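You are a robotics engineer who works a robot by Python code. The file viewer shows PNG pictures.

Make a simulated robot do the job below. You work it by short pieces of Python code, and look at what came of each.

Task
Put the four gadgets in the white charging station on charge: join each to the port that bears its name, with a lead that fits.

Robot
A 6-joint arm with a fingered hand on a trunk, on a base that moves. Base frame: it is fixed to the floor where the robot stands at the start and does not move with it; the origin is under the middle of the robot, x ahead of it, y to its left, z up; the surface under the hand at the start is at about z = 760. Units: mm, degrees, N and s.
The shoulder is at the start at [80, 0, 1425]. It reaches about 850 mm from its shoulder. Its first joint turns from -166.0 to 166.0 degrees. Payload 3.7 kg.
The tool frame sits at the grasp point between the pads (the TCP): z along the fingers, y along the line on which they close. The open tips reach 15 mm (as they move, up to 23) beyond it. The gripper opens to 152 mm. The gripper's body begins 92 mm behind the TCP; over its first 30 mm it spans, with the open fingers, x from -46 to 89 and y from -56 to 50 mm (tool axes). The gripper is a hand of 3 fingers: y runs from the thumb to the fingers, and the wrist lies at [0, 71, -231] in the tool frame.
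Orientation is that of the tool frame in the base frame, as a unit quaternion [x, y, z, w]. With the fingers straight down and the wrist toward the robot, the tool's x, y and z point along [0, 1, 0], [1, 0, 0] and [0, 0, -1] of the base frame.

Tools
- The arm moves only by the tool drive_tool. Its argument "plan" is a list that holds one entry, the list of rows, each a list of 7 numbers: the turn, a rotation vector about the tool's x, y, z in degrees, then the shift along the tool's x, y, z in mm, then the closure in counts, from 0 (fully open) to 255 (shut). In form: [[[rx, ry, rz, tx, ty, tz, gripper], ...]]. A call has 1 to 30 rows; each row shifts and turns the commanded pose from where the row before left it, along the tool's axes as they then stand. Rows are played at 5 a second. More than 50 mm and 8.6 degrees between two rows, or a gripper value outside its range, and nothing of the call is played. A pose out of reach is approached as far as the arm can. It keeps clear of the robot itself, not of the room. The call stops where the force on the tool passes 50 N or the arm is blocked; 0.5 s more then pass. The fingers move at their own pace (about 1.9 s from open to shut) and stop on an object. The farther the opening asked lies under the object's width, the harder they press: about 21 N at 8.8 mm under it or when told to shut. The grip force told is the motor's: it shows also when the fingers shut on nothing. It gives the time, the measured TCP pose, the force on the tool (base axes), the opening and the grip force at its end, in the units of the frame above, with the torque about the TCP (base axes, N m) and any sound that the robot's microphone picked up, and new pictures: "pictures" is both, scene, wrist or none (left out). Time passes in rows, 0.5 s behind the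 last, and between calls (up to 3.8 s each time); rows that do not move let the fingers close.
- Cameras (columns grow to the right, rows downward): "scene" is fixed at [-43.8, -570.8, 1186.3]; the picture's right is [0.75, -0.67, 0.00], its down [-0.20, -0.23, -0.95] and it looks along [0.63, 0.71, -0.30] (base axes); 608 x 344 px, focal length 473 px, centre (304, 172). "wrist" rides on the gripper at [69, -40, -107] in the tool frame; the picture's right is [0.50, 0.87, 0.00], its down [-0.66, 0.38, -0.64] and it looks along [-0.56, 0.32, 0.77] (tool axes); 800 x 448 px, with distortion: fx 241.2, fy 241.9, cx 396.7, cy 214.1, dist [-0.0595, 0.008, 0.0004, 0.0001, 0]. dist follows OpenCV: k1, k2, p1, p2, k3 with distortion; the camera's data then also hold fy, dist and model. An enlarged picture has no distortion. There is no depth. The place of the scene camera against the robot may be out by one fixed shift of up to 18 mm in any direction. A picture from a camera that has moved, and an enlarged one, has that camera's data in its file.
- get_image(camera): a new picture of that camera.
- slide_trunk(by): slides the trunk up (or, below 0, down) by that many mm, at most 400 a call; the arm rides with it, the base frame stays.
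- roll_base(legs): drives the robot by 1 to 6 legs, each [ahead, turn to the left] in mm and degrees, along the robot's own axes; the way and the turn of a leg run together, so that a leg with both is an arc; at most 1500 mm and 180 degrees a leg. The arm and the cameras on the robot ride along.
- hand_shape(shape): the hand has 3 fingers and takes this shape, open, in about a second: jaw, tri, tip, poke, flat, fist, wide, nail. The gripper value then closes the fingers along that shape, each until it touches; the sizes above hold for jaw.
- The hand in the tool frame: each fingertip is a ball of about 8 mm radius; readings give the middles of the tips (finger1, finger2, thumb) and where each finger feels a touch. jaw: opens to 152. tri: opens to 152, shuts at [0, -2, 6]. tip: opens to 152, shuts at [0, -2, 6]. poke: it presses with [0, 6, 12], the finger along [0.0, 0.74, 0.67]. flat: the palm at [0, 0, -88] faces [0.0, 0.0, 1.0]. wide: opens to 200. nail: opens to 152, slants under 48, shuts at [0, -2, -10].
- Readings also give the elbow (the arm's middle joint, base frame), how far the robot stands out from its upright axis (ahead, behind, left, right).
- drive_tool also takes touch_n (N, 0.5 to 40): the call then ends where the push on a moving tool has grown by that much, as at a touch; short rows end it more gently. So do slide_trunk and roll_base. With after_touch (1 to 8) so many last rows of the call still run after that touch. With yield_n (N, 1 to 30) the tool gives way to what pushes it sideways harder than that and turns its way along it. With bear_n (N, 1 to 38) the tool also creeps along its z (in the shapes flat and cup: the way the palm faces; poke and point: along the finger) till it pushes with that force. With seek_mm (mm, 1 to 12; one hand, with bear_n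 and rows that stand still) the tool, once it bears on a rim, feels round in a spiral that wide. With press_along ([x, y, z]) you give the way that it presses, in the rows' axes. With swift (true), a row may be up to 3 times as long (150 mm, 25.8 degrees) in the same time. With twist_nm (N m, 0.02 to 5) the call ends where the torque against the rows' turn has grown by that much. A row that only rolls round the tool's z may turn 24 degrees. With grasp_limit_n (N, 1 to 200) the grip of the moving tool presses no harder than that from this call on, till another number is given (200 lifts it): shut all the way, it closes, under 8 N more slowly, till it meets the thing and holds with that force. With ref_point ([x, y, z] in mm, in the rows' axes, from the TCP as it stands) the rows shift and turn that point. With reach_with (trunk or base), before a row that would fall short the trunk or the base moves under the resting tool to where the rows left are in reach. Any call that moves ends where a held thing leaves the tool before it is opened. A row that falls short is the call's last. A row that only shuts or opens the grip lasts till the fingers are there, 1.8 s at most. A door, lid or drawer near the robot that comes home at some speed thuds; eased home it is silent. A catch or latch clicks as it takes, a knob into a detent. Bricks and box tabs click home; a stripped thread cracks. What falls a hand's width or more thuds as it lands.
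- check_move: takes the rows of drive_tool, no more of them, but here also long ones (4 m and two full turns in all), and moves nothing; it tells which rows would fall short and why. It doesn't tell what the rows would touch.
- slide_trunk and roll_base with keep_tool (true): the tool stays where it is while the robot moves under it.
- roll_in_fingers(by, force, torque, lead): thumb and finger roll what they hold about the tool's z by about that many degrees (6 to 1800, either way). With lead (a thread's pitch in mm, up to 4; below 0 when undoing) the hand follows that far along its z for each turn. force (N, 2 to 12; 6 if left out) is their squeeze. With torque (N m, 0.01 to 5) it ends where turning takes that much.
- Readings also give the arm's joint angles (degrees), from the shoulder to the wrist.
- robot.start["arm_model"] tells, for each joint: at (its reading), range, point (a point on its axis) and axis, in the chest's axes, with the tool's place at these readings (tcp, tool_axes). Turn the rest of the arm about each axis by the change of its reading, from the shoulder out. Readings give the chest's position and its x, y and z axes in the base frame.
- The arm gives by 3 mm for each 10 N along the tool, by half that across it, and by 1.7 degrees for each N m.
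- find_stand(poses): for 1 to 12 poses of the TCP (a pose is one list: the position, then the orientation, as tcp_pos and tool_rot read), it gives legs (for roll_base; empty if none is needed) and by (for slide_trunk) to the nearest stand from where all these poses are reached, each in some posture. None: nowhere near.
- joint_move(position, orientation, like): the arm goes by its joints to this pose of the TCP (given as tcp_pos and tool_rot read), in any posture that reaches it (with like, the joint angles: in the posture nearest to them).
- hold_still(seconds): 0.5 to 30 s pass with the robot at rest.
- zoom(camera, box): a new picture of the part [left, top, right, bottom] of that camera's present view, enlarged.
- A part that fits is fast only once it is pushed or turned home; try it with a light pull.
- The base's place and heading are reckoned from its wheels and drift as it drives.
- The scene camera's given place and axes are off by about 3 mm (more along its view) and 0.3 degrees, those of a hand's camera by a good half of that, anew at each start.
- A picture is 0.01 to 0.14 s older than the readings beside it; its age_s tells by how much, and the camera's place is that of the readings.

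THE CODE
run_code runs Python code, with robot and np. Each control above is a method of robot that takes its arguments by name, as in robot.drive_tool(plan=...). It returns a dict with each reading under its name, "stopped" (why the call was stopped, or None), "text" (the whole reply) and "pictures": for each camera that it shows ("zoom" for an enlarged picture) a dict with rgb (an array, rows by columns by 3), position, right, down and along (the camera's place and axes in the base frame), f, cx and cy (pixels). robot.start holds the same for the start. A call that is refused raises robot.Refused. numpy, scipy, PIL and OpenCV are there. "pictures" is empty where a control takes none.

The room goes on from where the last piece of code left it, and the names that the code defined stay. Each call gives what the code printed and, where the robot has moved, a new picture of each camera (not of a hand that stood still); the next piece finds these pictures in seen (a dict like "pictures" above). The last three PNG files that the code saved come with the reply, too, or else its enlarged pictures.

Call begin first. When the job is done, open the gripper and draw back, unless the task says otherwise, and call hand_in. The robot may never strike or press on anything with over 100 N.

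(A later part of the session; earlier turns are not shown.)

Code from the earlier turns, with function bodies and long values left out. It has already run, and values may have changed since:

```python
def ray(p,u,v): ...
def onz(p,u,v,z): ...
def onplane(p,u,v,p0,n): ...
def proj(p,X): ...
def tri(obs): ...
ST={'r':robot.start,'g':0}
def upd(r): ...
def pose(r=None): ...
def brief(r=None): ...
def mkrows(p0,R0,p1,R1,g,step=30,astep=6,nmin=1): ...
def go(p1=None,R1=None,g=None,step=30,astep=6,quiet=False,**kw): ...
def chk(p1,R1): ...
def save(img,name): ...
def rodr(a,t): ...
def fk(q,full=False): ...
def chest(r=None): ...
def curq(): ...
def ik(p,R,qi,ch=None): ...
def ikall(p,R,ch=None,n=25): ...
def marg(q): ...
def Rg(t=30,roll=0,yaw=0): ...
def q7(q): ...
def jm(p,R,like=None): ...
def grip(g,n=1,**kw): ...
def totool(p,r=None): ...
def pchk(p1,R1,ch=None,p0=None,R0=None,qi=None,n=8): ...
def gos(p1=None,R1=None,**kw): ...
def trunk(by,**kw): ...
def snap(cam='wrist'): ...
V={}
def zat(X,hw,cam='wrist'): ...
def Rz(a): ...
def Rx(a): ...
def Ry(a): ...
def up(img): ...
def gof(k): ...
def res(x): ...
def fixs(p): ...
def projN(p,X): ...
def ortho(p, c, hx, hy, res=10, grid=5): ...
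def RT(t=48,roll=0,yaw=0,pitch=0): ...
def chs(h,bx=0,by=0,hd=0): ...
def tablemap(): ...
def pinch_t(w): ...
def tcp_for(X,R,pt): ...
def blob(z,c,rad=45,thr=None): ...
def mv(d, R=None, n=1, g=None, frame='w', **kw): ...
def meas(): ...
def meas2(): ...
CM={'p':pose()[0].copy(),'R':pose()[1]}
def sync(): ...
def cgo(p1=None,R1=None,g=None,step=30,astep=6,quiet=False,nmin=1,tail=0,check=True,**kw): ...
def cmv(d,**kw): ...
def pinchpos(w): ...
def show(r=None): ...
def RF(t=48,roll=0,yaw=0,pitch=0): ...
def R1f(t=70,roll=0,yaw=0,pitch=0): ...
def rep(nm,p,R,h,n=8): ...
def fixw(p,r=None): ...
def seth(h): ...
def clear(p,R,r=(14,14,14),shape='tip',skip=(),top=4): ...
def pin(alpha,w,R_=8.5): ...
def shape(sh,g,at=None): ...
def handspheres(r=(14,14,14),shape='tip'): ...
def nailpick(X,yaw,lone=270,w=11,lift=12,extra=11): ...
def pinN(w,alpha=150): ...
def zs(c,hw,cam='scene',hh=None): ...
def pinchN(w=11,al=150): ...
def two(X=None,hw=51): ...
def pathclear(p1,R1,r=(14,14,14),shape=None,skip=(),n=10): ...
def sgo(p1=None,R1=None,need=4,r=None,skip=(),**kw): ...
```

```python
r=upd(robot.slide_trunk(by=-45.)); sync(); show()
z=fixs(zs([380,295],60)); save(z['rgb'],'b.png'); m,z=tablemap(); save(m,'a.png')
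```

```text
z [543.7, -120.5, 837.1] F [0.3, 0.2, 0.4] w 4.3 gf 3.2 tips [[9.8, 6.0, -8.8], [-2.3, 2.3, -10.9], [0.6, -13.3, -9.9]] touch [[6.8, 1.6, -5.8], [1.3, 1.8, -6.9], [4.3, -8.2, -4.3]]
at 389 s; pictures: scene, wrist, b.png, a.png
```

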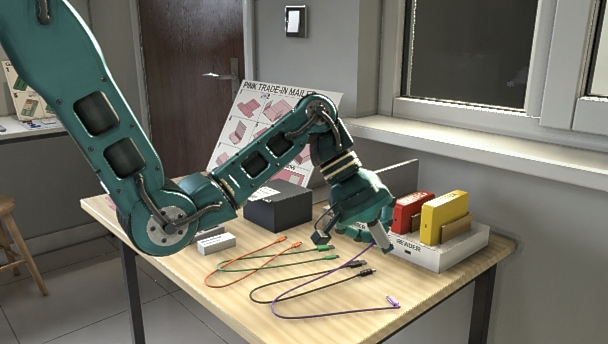

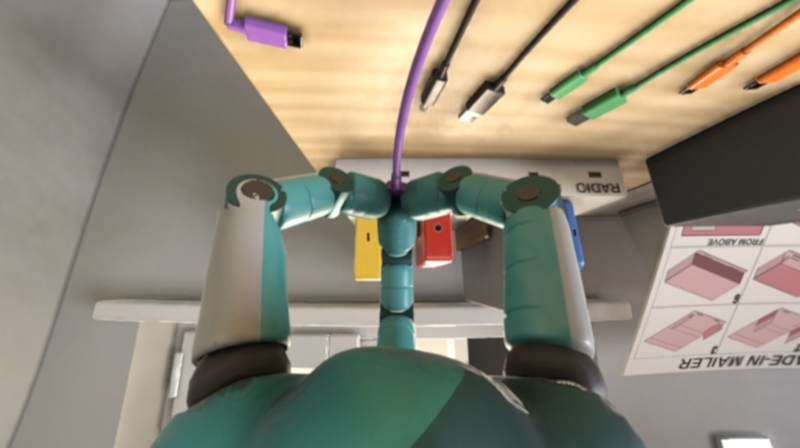

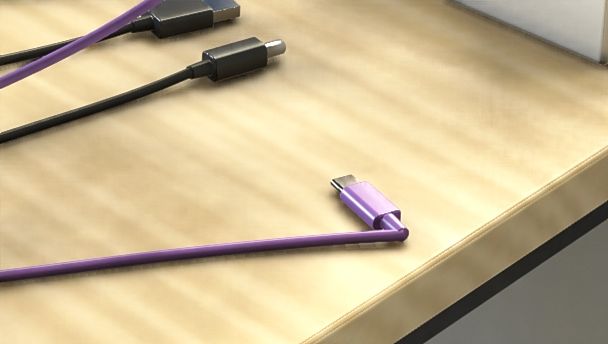

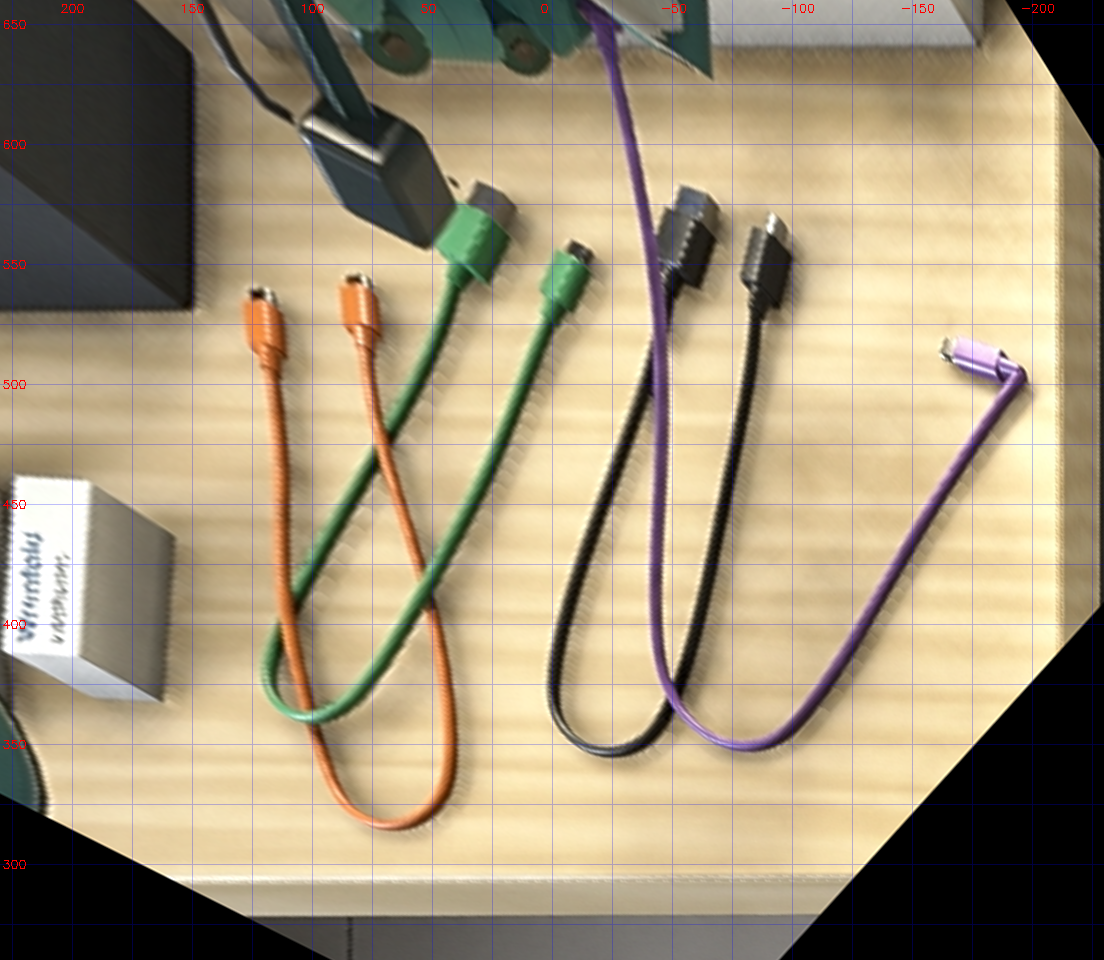

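```python
R1=RT(12,0,0)
sgo(tcp_for([560,-114,820],R1,pinN(11)),R1,step=8,astep=3)
sgo(tcp_for([605,-114,813],R1,pinN(11)),R1,step=8,astep=3,tail=2); show()
a,b=two()
```

```text
z [614.3, -113.4, 806.4] F [0.57, -0.12, -0.14] w 4.3 gf 3.5 tips [[9.6, 6.2, -9.2], [-2.3, 2.3, -10.9], [-0.3, -12.8, -9.0]] touch [[6.6, 1.2, -5.9], [0.1, 1.7, -6.3], [3.9, -7.5, -4.4]]
at 393 s; pictures: scene, wrist, 508_zoom.png, 509_zoom.png
```

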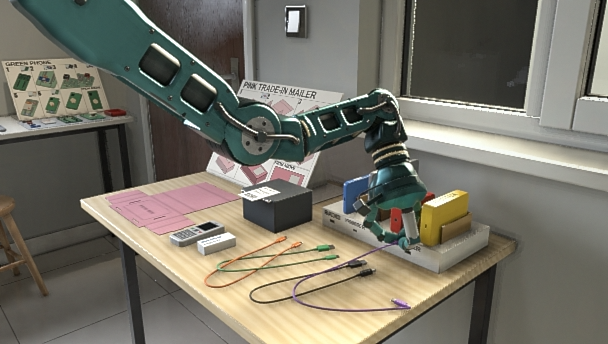

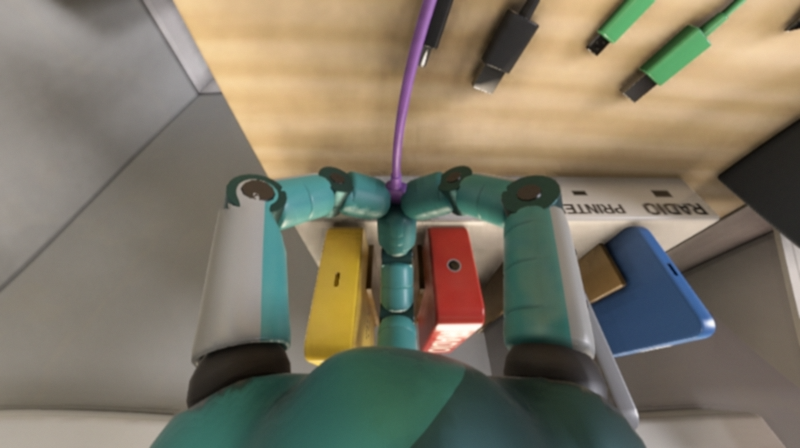

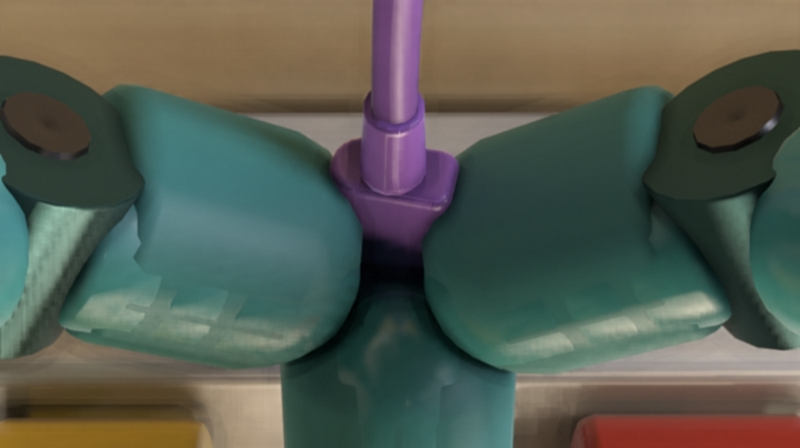

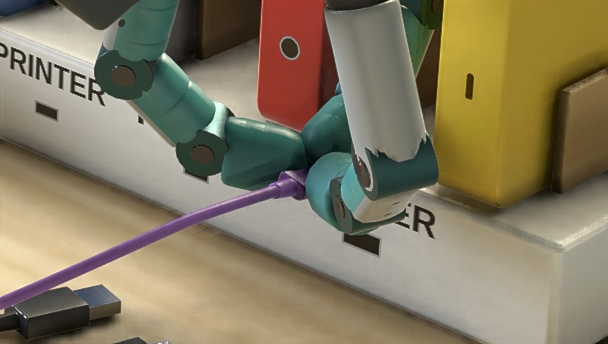

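```python
for t in (4,0,-4):
    R=RT(t); 
    for x,z_ in ((615,812),(626,818)):
        p=tcp_for([x,-114,z_],R,pinN(11)); print(t,x,clear(p,R,(12,3,13),'nail',top=3),[(h,ik(p,R,curq(),chs(h))[0].round().tolist(),round(ik(p,R,curq(),chs(h))[1])) for h in (1260,1230)])
```

```text
4 615 [(4.1, 'station', 'f20'), (5.8, 'drr', 'f21'), (5.8, 'dy', 'f21')] [(1260, [5.0, 62.0, 13.0, -35.0, -91.0, -60.0], 1), (1230, [5.0, 56.0, 34.0, -36.0, -103.0, -68.0], 0)]
4 626 [(5.2, 'red', 'f10'), (5.4, 'yellow', 'th0'), (5.5, 'drr', 'f21')] [(1260, [5.0, 63.0, 13.0, -35.0, -91.0, -60.0], 7), (1230, [5.0, 63.0, 20.0, -36.0, -97.0, -64.0], 0)]
0 615 [(2.8, 'station', 'f20'), (5.5, 'drr', 'f21'), (5.5, 'dy', 'f21')] [(1260, [5.0, 63.0, 13.0, -36.0, -93.0, -62.0], 13), (1230, [5.0, 65.0, 13.0, -36.0, -96.0, -64.0], 5)]
0 626 [(5.2, 'red', 'f10'), (5.4, 'yellow', 'th0'), (5.5, 'drr', 'f21')] [(1260, [5.0, 63.0, 14.0, -36.0, -93.0, -62.0], 19), (1230, [5.0, 66.0, 13.0, -36.0, -96.0, -64.0], 11)]
-4 615 [(1.5, 'station', 'f20'), (4.1, 'station', 'f21'), (4.9, 'drr', 'f22')] [(1260, [5.0, 63.0, 13.0, -36.0, -95.0, -63.0], 25), (1230, [5.0, 65.0, 13.0, -36.0, -98.0, -65.0], 17)]
-4 626 [(5.2, 'red', 'f10'), (5.3, 'station', 'f20'), (5.4, 'yellow', 'th0')] [(1260, [5.0, 64.0, 13.0, -36.0, -95.0, -64.0], 31), (1230, [5.0, 66.0, 13.0, -36.0, -98.0, -65.0], 23)]
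at 393 s; pictures: none, as the robot has not moved
```

```python
for t in (50,60,65):
    R=RT(t); p=tcp_for([664,-15,922],R,pinN(11)); print(t,clear(p,R,(12,3,13),'nail',top=4),[(h,ik(p,R,curq(),chs(h))[0].round().tolist(),round(ik(p,R,curq(),chs(h))[1])) for h in (1260,1330)])
sgo(tcp_for([570,-114,830],RT(25),pinN(11)),RT(25),step=8,astep=3)
seth(1300)
sgo(tcp_for([585,-60,900],RT(50),pinN(11)),RT(50),step=8,astep=3)
sgo(tcp_for([600,-15,945],RT(60),pinN(11)),RT(60),step=8,astep=3); show()
V['g1']=fixs(zs([380,165],51)); V['g2']=zs([397,195],67,'wrist')
```

```text
50 [(2.5, 'grey', 'f10'), (2.6, 'grey', 'th0'), (8.0, 'grey', 'f20'), (16.4, 'grey', 'f11')] [(1260, [-6.0, 31.0, 92.0, -37.0, -97.0, -52.0], 0), (1330, [-6.0, 27.0, 82.0, -36.0, -87.0, -44.0], 0)]
60 [(2.6, 'grey', 'f10'), (2.7, 'grey', 'th0'), (9.1, 'grey', 'f20'), (16.0, 'grey', 'f11')] [(1260, [-6.0, 25.0, 96.0, -38.0, -88.0, -45.0], 0), (1330, [-6.0, 21.0, 86.0, -39.0, -77.0, -37.0], 0)]
65 [(2.7, 'grey', 'f10'), (2.7, 'grey', 'th0'), (9.5, 'grey', 'f20'), (15.8, 'grey', 'f11')] [(1260, [-7.0, 22.0, 98.0, -38.0, -83.0, -41.0], 0), (1330, [-7.0, 19.0, 87.0, -40.0, -72.0, -32.0], 0)]
z [612.6, -14.7, 946.1] F [-0.3, 0.3, 0.6] w 4.7 gf 3.6 tips [[9.6, 6.2, -9.2], [-2.9, 2.1, -12.3], [-0.3, -12.8, -9.0]] touch [[7.4, 0.7, -6.1], None, [4.3, -7.5, -4.2]]
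at 401 s; pictures: scene, wrist, 515_zoom.png, 516_zoom.png
```

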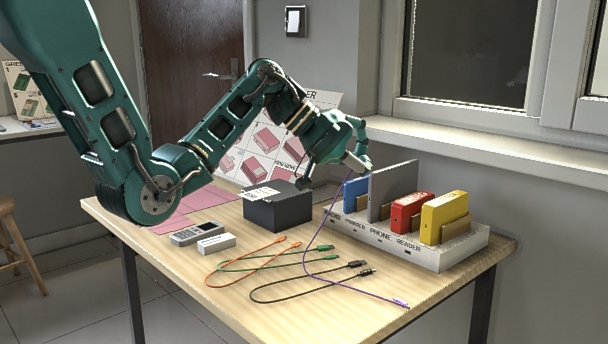

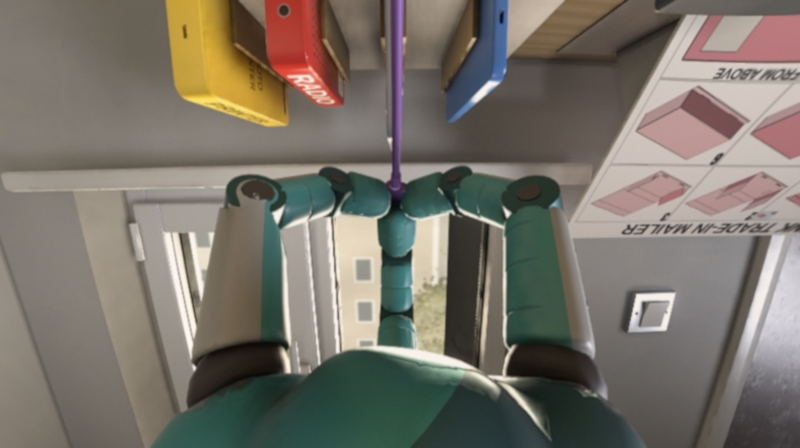

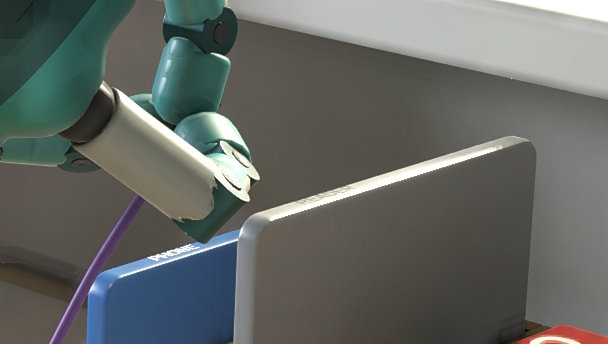

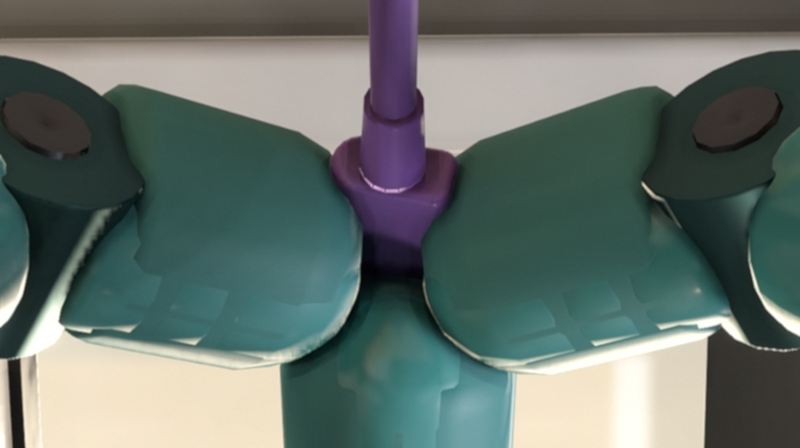

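```python
def pg(X,R,w=11,**kw): return sgo(tcp_for(X,R,pinN(w)),R,**kw)
def cpinch(w=11): return CM['p']+CM['R'].apply(pinN(w))
R1=RT(40)
pg([620,-15.5,945],R1,step=8,astep=3)
pg([665,-15.5,938],R1,step=6,tail=2); show()
ims=[zs([397,185],55,'wrist')['rgb']]
for zz in (930,926,923):
    pg([665,-15.5,zz],R1,step=1,tail=3,need=1,touch_n=3); show(); ims.append(zs([397,185],55,'wrist')['rgb'])
save(np.vstack([np.hstack(ims[:2]),np.hstack(ims[2:])]),'a.png')
save(zs([380,165],51)['rgb'],'b.png')
```

```text
z [675.8, -15.2, 935.6] F [0.3, 0.14, -0.83] w 4.7 gf 3.6 tips [[9.6, 6.2, -9.2], [-2.9, 2.1, -12.3], [-0.3, -12.8, -9.0]] touch [[7.1, 1.4, -6.7], [1.7, 2.5, -6.8], [4.5, -7.8, -3.8]] 
z [676.5, -13.4, 927.9] F [0.1, 0.18, -0.35] w 4.2 gf 3.4 tips [[9.6, 6.2, -8.3], [-4.4, 2.2, -11.8], [-0.3, -12.8, -9.0]] touch [[7.3, 1.4, -5.3], [1.6, 2.7, -6.9], [3.6, -7.5, -4.1]] 
z [676.5, -13.7, 923.0] F [-0.19, -0.07, -0.22] w 4.2 gf 3.4 tips [[9.6, 6.2, -8.3], [-4.4, 2.2, -11.8], [-0.3, -12.8, -9.0]] touch [[6.7, 0.7, -4.5], [2.0, 2.2, -6.4], [3.5, -7.8, -4.1]] 
z [676.6, -14.3, 921.5] F [-0.1, -0.27, 0.78] w 4.6 gf 3.5 tips [[8.9, 5.3, -10.1], [-4.4, 2.2, -11.8], [-0.3, -12.8, -9.0]] touch [[6.9, 0.8, -6.0], None, [3.5, -8.5, -3.8]]
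at 411 s; pictures: scene, wrist, a.png, b.png
```

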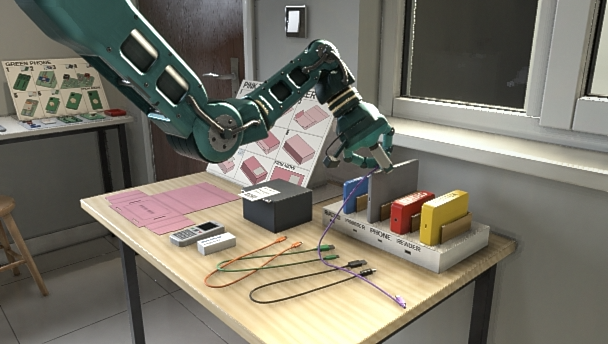

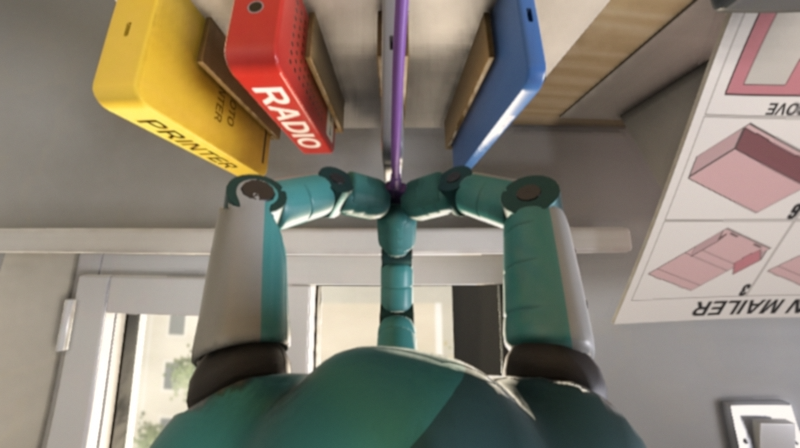

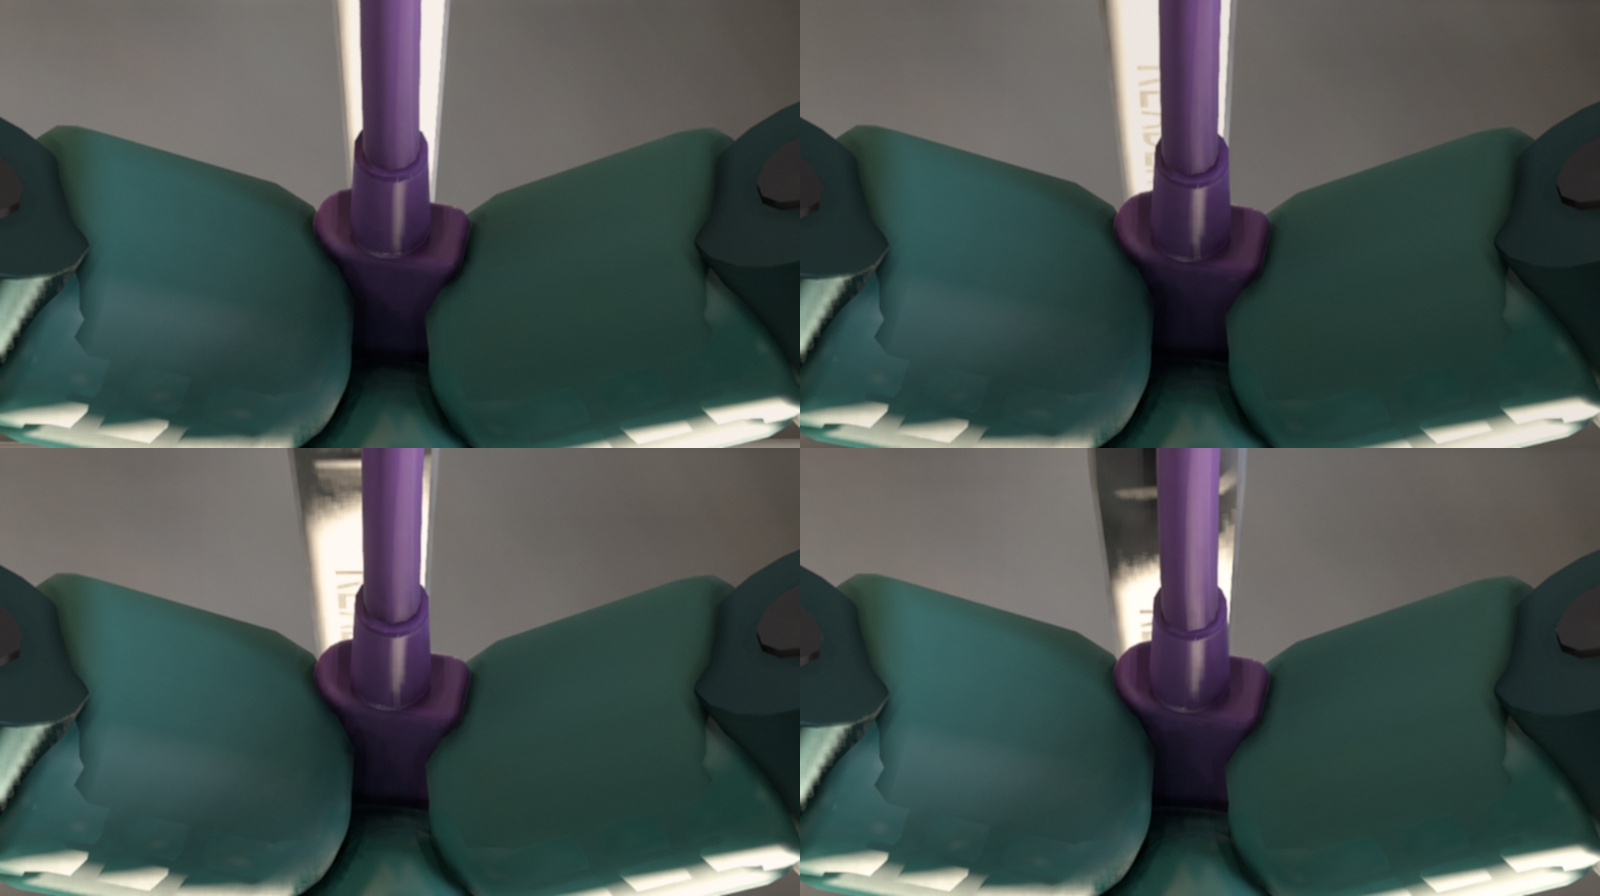

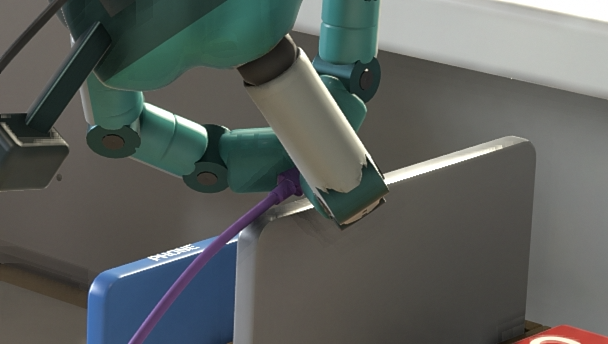

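```python
ims=[]
for zz in (921,919.5,918,916.5):
    pg([665,-16.7,zz],R1,step=1,tail=3,need=-5); show(); ims.append(zs([397,185],55,'wrist')['rgb'])
    if ST['r']['mean force'][2]>3: break
while len(ims)<4: ims.append(ims[-1]*0)
save(np.vstack([np.hstack(ims[:2]),np.hstack(ims[2:])]),'a.png')
save(np.hstack([zs([380,165],51)['rgb'],zs([380,295],51)['rgb']]),'b.png')
```

```text
z [677.9, -15.5, 920.1] F [0.07, 0.21, 0.29] w 4.7 gf 2.6 tips [[8.9, 5.3, -10.1], [-4.4, 2.2, -11.8], [-0.3, -12.8, -9.0]] touch [[6.4, 0.5, -5.5], None, [4.1, -7.8, -3.7]] 
z [677.1, -14.5, 918.1] F [0.55, 0.12, 0.65] w 4.7 gf 3.1 tips [[8.9, 5.3, -10.1], [-4.4, 2.2, -11.8], [-0.3, -12.8, -9.0]] touch [[7.5, 1.4, -6.1], None, [4.4, -7.6, -3.9]] 
z [678.5, -14.5, 916.2] F [0.56, 0.06, 1.78] w 4.6 gf 3.1 tips [[8.9, 5.3, -10.1], [-4.4, 2.2, -11.8], [-0.3, -13.6, -9.8]] touch [[7.5, 0.5, -5.8], None, [4.4, -9.0, -4.9]] 
z [677.6, -15.7, 914.7] F [0.72, 0.04, 3.77] w 4.8 gf 5.1 tips [[8.9, 5.3, -10.1], [-2.8, 2.1, -12.3], [-0.3, -13.6, -9.8]] touch [[7.2, 1.4, -5.8], None, [4.5, -7.6, -4.5]]
at 415 s; pictures: scene, wrist, a.png, b.png
```

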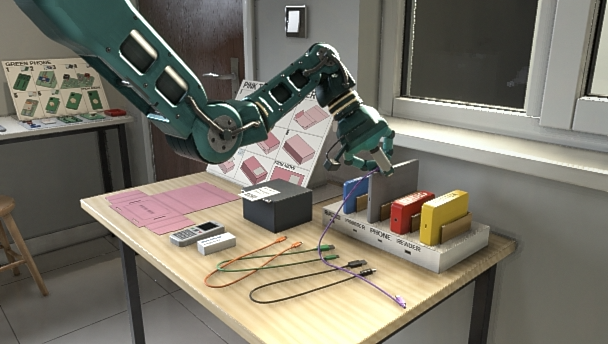

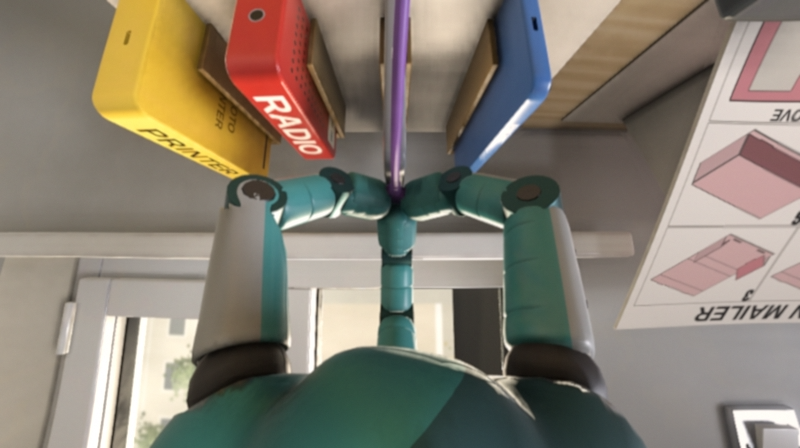

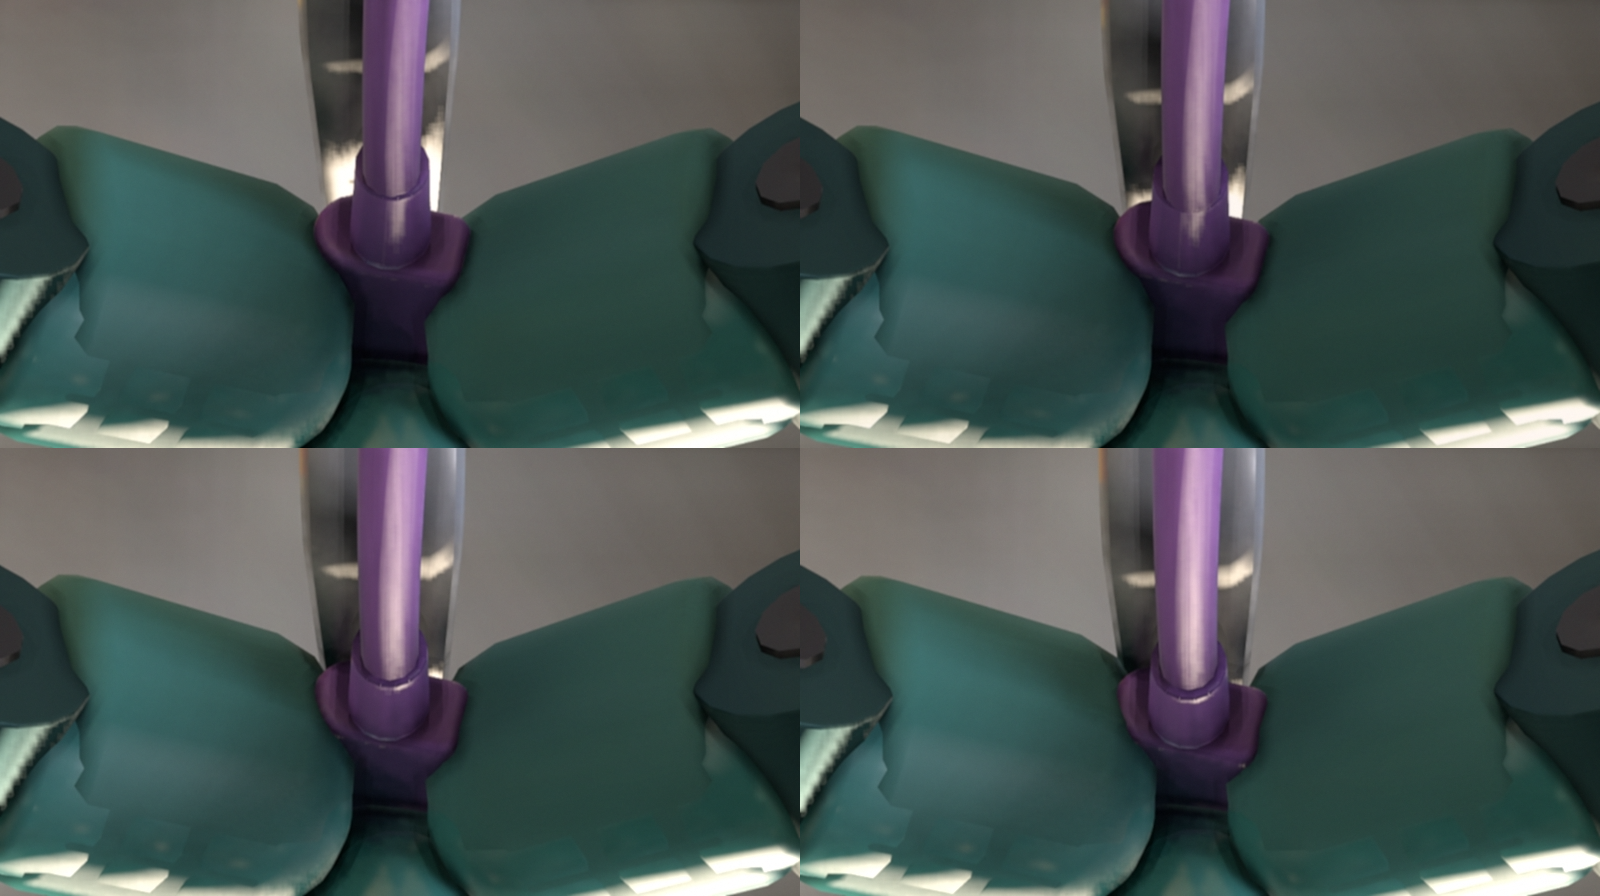

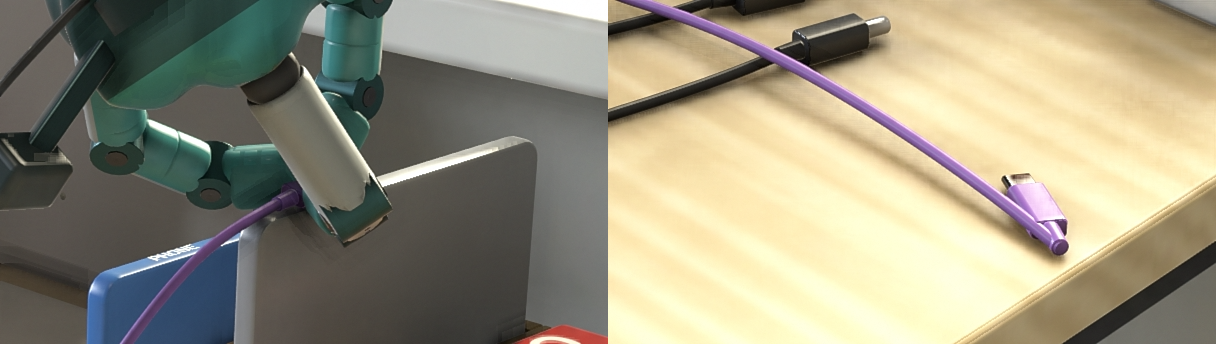

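```python
ims=[]; X=cpinch()
for t in (44,48,52,56,60,64):
    pg(X,RT(t),step=1,astep=2,tail=3,need=-8); F=ST['r']['mean force']; 
    X=X+[0,0,np.clip((F[2]-3)*0.35,-.7,1.5)]; print(t,X,end=' '); show()
    if t in(48,56,60,64): ims.append(zs([397,195],55,'wrist')['rgb'])
    if ST['r']['stopped']: break
while len(ims)<4: ims.append(ims[-1]*0)
save(np.vstack([np.hstack(ims[:2]),np.hstack(ims[2:])]),'a.png')
save(zs([380,165],51)['rgb'],'b.png')
```

```text
44 [665.   -16.7  916.31] z [677.6, -14.9, 915.9] F [0.16, 0.2, 2.46] w 4.5 gf 4.8 tips [[8.9, 5.3, -10.1], [-2.8, 2.1, -12.3], [-0.3, -13.6, -9.8]] touch [[7.2, 1.0, -6.3], None, [4.2, -9.0, -5.4]] 
48 [665.   -16.7  916.25] z [677.4, -14.8, 916.4] F [0.15, -0.25, 2.83] w 4.5 gf 4.8 tips [[8.9, 5.3, -10.1], [-2.8, 2.1, -12.3], [-0.3, -13.6, -9.8]] touch [[7.2, 1.9, -5.7], None, [3.8, -8.8, -4.7]] 
52 [665.   -16.7  916.05] z [675.5, -14.9, 917.2] F [-0.35, -0.13, 2.42] w 4.4 gf 4.9 tips [[8.9, 5.3, -10.1], [-2.8, 2.1, -12.3], [0.4, -12.8, -9.2]] touch [[7.4, 0.2, -5.9], None, [3.4, -8.3, -5.1]] 
56 [665.   -16.7  916.08] z [677.3, -15.5, 917.4] F [-0.26, 0.26, 3.09] w 4.4 gf 5.3 tips [[8.9, 5.3, -10.1], [-2.8, 2.1, -12.3], [0.6, -12.8, -10.1]] touch [[7.0, 0.6, -7.3], None, [3.9, -9.2, -6.1]] 
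60 [665.   -16.7  915.71] z [677.2, -14.5, 918.7] F [-0.21, -0.04, 1.93] w 4.6 gf 3.1 tips [[8.9, 5.3, -10.1], [-3.6, 1.5, -10.6], [0.6, -12.8, -10.1]] touch [[7.8, 1.6, -6.7], None, [3.6, -9.0, -6.3]] 
64 [665.   -16.7  915.42] z [676.3, -15.4, 918.9] F [-0.54, 0.1, 2.19] w 4.7 gf 4.8 tips [[8.9, 5.3, -10.1], [-3.0, 2.4, -12.4], [0.6, -12.8, -10.1]] touch [[7.2, 1.0, -6.7], None, [3.2, -9.1, -6.4]]
at 423 s; pictures: scene, wrist, a.png, b.png
```

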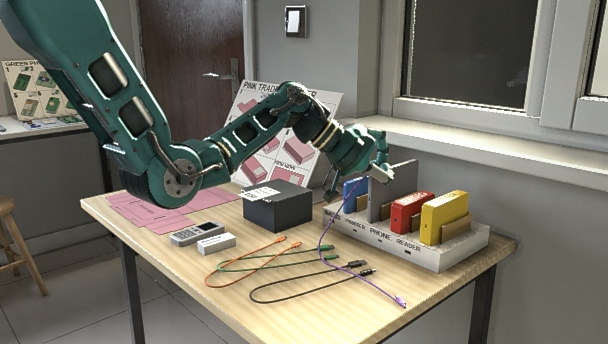

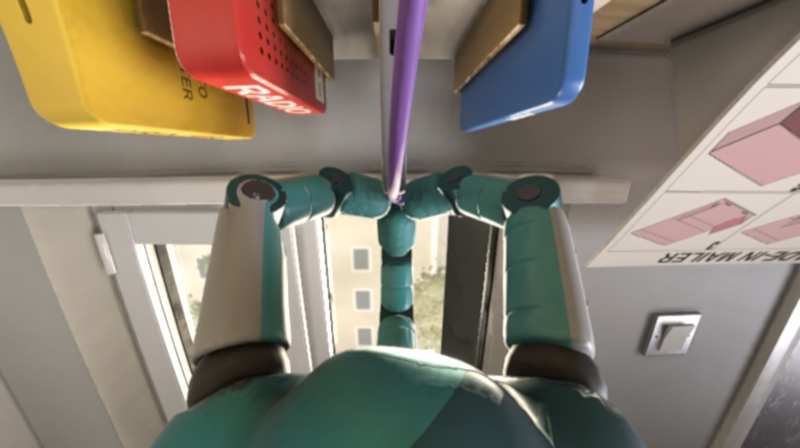

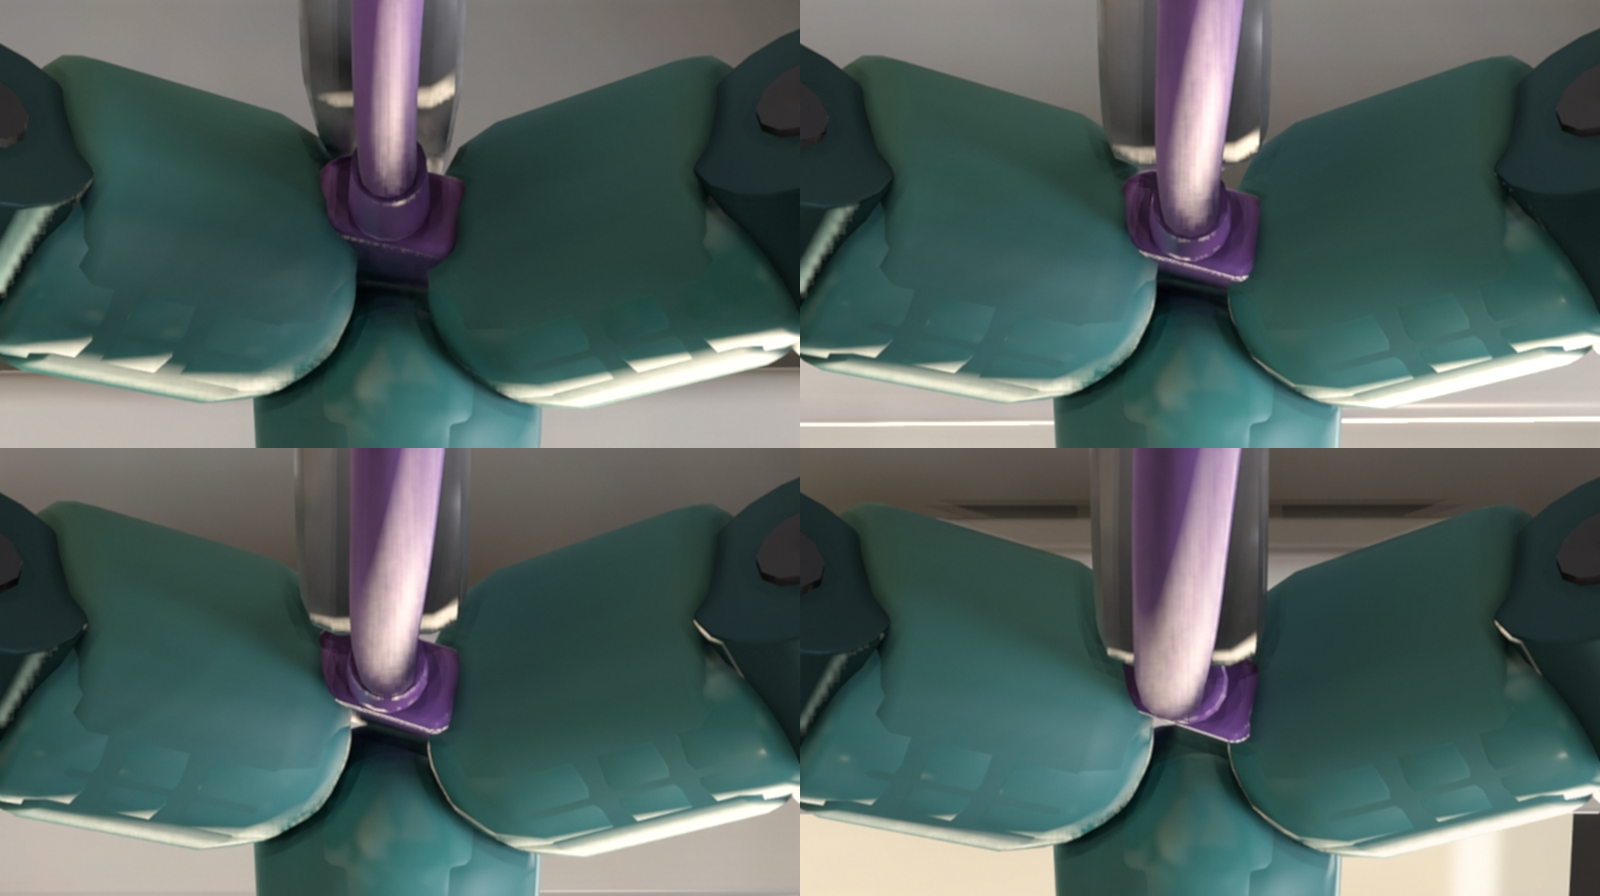

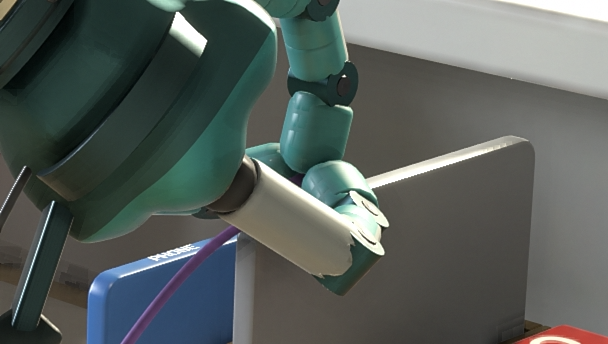

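```python
pg(cpinch()+[0,0,14],RT(62),step=2,need=-8); show()
pg([590,-25,925],RT(60),step=8); 
pg([575,-60,880],RT(57,0,-40),step=8,astep=3,tail=2); show()
a,b=two(); 
```

```text
z [677.2, -15.7, 931.0] F [0.6, -0.7, 0.2] w 4.6 gf 3.4 tips [[8.9, 5.3, -10.1], [-3.0, 2.4, -12.4], [0.6, -12.8, -10.1]] touch [[7.5, 0.5, -6.1], None, [4.0, -8.5, -6.2]] 
z [584.4, -66.1, 880.4] F [0.11, -0.08, -0.33] w 4.6 gf 3.5 tips [[8.9, 5.3, -10.1], [-3.0, 2.4, -12.4], [0.6, -12.8, -10.1]] touch [[7.2, 0.5, -6.7], None, [3.4, -8.5, -5.8]]
at 430 s; pictures: scene, wrist, 555_zoom.png, 556_zoom.png
```

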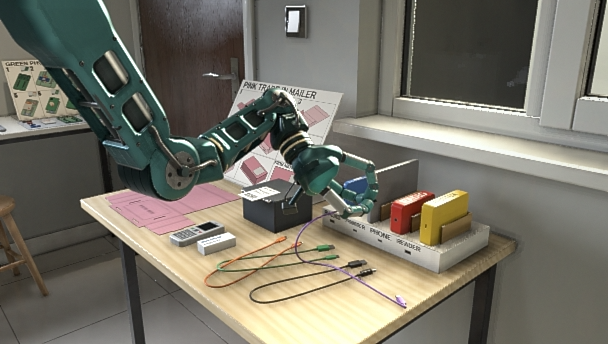

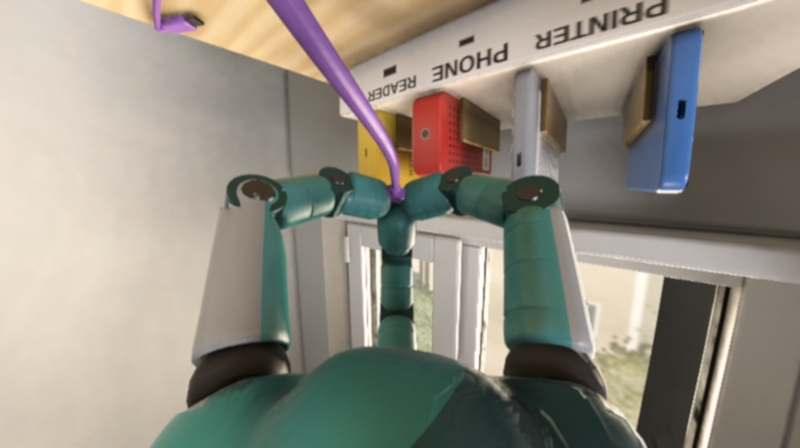

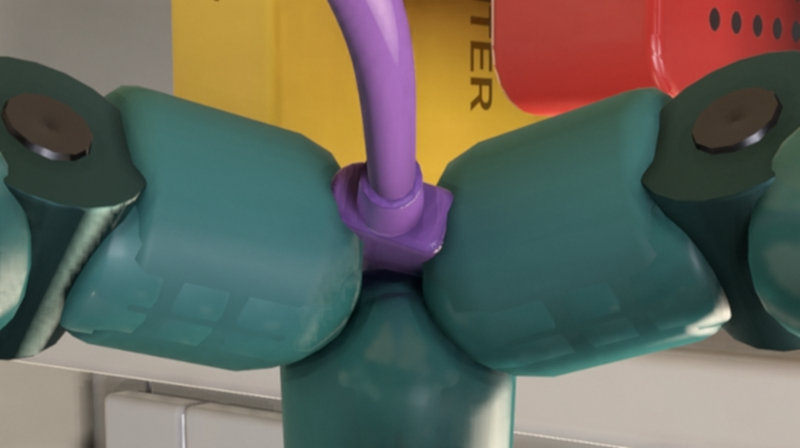

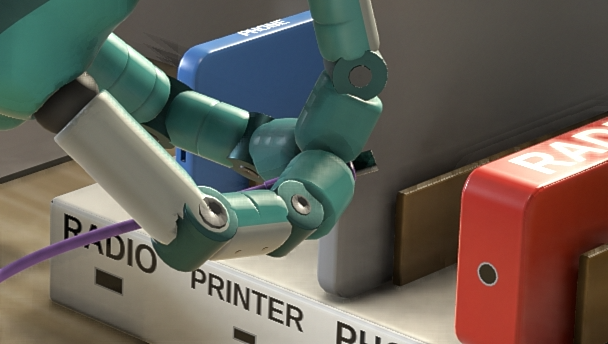

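```python
pg([570,-110,830],RT(35,0,-15),step=8,astep=3)
seth(1270)
pg([570,-135,785],RT(30,0,-15),step=8,astep=3,tail=2); show()
ims=[zs([397,195],55,'wrist')['rgb']]
for F in (8,14,21):
    grip(255,8,grasp_limit_n=F); show(); ims.append(zs([397,195],55,'wrist')['rgb'])
save(np.vstack([np.hstack(ims[:2]),np.hstack(ims[2:])]),'a.png')
```

```text
z [580.4, -138.3, 780.1] F [-0.03, 0.19, -0.23] w 4.8 gf 3.8 tips [[8.9, 5.3, -10.1], [-3.0, 2.4, -12.4], [0.6, -12.8, -10.1]] touch [[6.3, 0.9, -5.7], [3.7, 0.6, -8.0], [4.6, -8.2, -4.7]] 
z [580.3, -138.4, 779.8] F [0.05, -0.12, 0.18] w 4.5 gf 6.0 tips [[8.9, 5.3, -10.1], [-3.0, 2.4, -12.4], [0.6, -12.8, -10.1]] touch [[6.6, 1.6, -6.8], None, [4.1, -8.1, -3.6]] 
z [580.3, -138.4, 779.8] F [0.01, 0.03, 0.17] w 4.2 gf 10.1 tips [[8.9, 5.3, -10.1], [-3.0, 2.4, -12.4], [0.6, -12.8, -10.1]] touch [[7.1, 0.8, -5.7], [3.1, 1.1, -7.3], [3.6, -7.7, -3.6]] 
z [580.3, -138.4, 779.8] F [0.13, -0.12, -0.06] w 3.6 gf 14.3 tips [[10.1, 6.1, -11.4], [-3.0, 2.4, -12.4], [-0.1, -12.3, -10.4]] touch [[6.8, 0.8, -7.0], None, [3.4, -8.2, -4.3]]
at 441 s; pictures: scene, wrist, a.png
```

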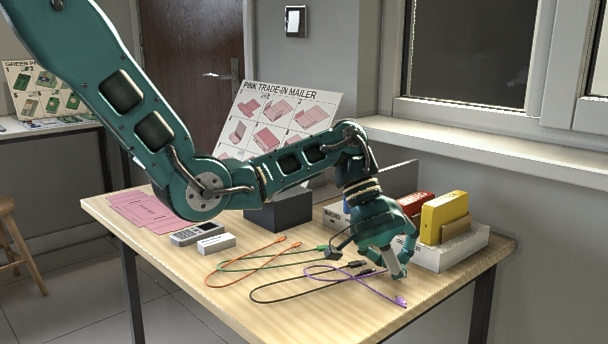

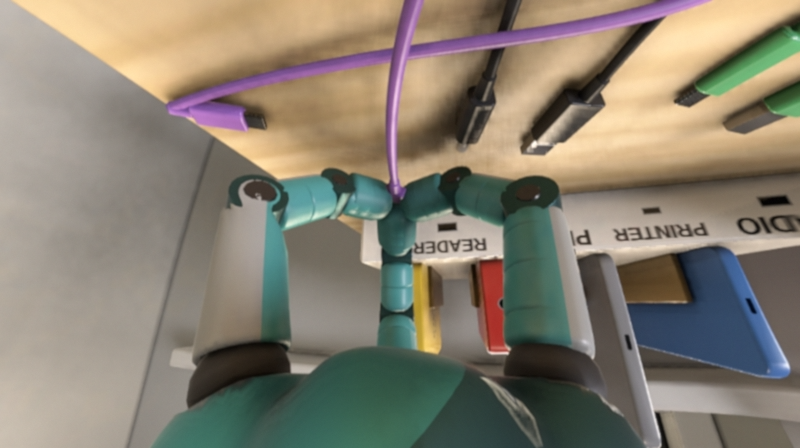

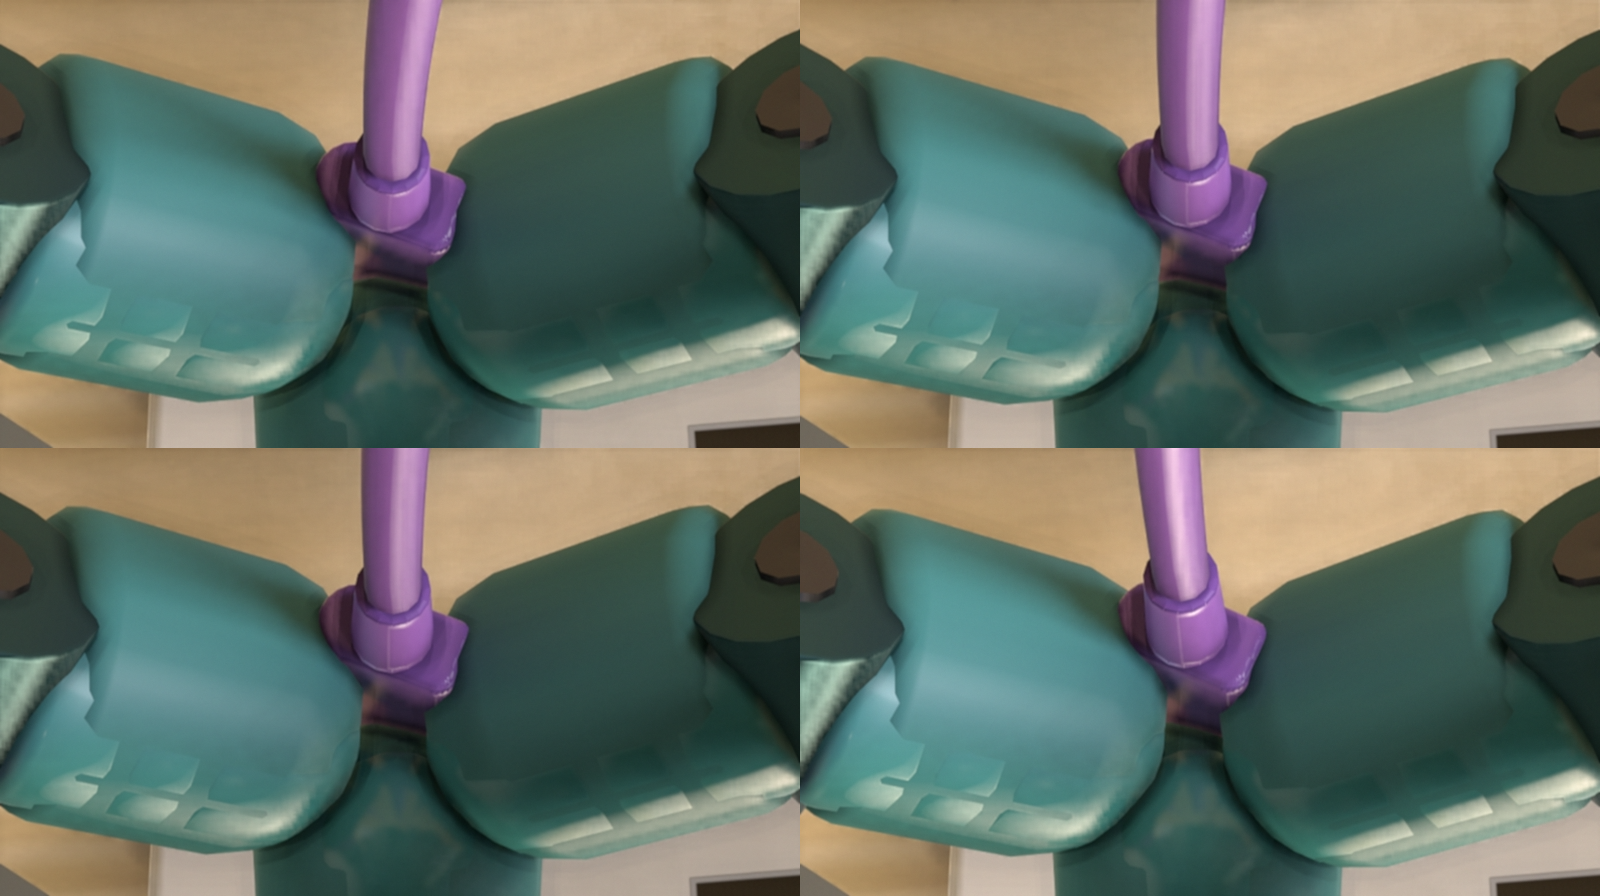

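```python
pg([575,-135,778],RT(25,0,-15),step=4)
r=cmv([0,0,-12],step=1,touch_n=2,quiet=True); show()
grip(212,4,grasp_limit_n=200); cmv([-5,0,40],quiet=True)
sgo([520,-130,850],RT(20,0,-15))
m,z=tablemap(); save(m,'a.png'); z=zat([500,-190,763],67); save(z['rgb'],'b.png')
```

```text
z [585.6, -138.1, 763.6] F [0.8, -0.6, 1.3] w 3.0 gf 16.9 tips [[10.0, 5.5, -10.5], [-3.2, 0.7, -12.3], [-0.1, -12.3, -10.4]] touch [[7.5, 1.0, -8.0], None, [3.7, -7.1, -3.6]] stopped in row 10: the force on the tool changed by as much as was asked; the commanded pose now lies on the row's line, as far along as the tool got
Traceback (most recent call last):
  File "code79", line 5, in <module>
    sgo([520,-130,850],RT(20,0,-15))
    ~~~^^^^^^^^^^^^^^^^^^^^^^^^^^^^^
  File "code64", line 13, in sgo
    return cgo(p1,R1,**kw)
  File "code28", line 10, in cgo
    if me>0.5 or mm<0.5: raise Exception(f'unreachable {q} {mm} {me}')
                         ^^^^^^^^^^^^^^^^^^^^^^^^^^^^^^^^^^^^^^^^^^^^^
Exception: unreachable [   9.07   22.98   94.27  -38.17 -115.    -66.41] 1.4210854715202004e-14 23.567684606104663
at 448 s; pictures: scene, wrist
```

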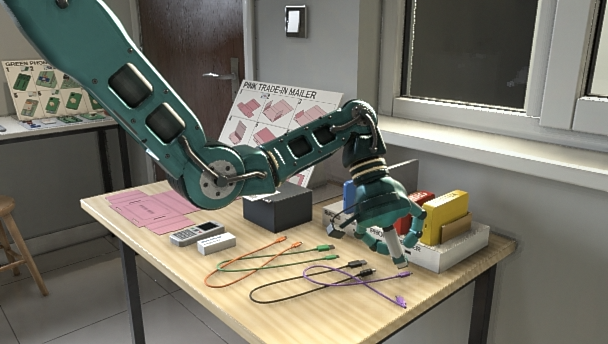

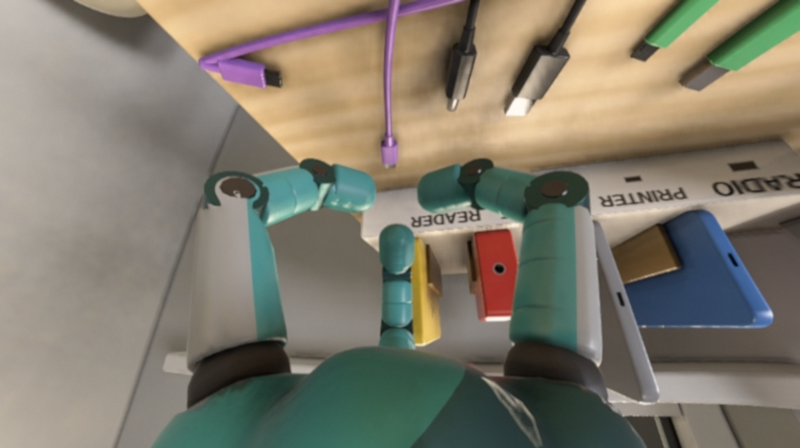

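```python
z=zs([240,70],67,'wrist'); save(z['rgb'],'b.png'); V['q1']=z
z=fixs(zs([360,290],70)); save(z['rgb'],'c.png'); V['q2']=z
z=fixs(robot.zoom(camera='scene',box=[240,230,442,344])['pictures']['zoom'])
save(ortho(z,[480,-100,762],130,140,res=3.2,grid=10),'a.png')
```

```text
at 448 s; pictures: b.png, c.png, a.png
```

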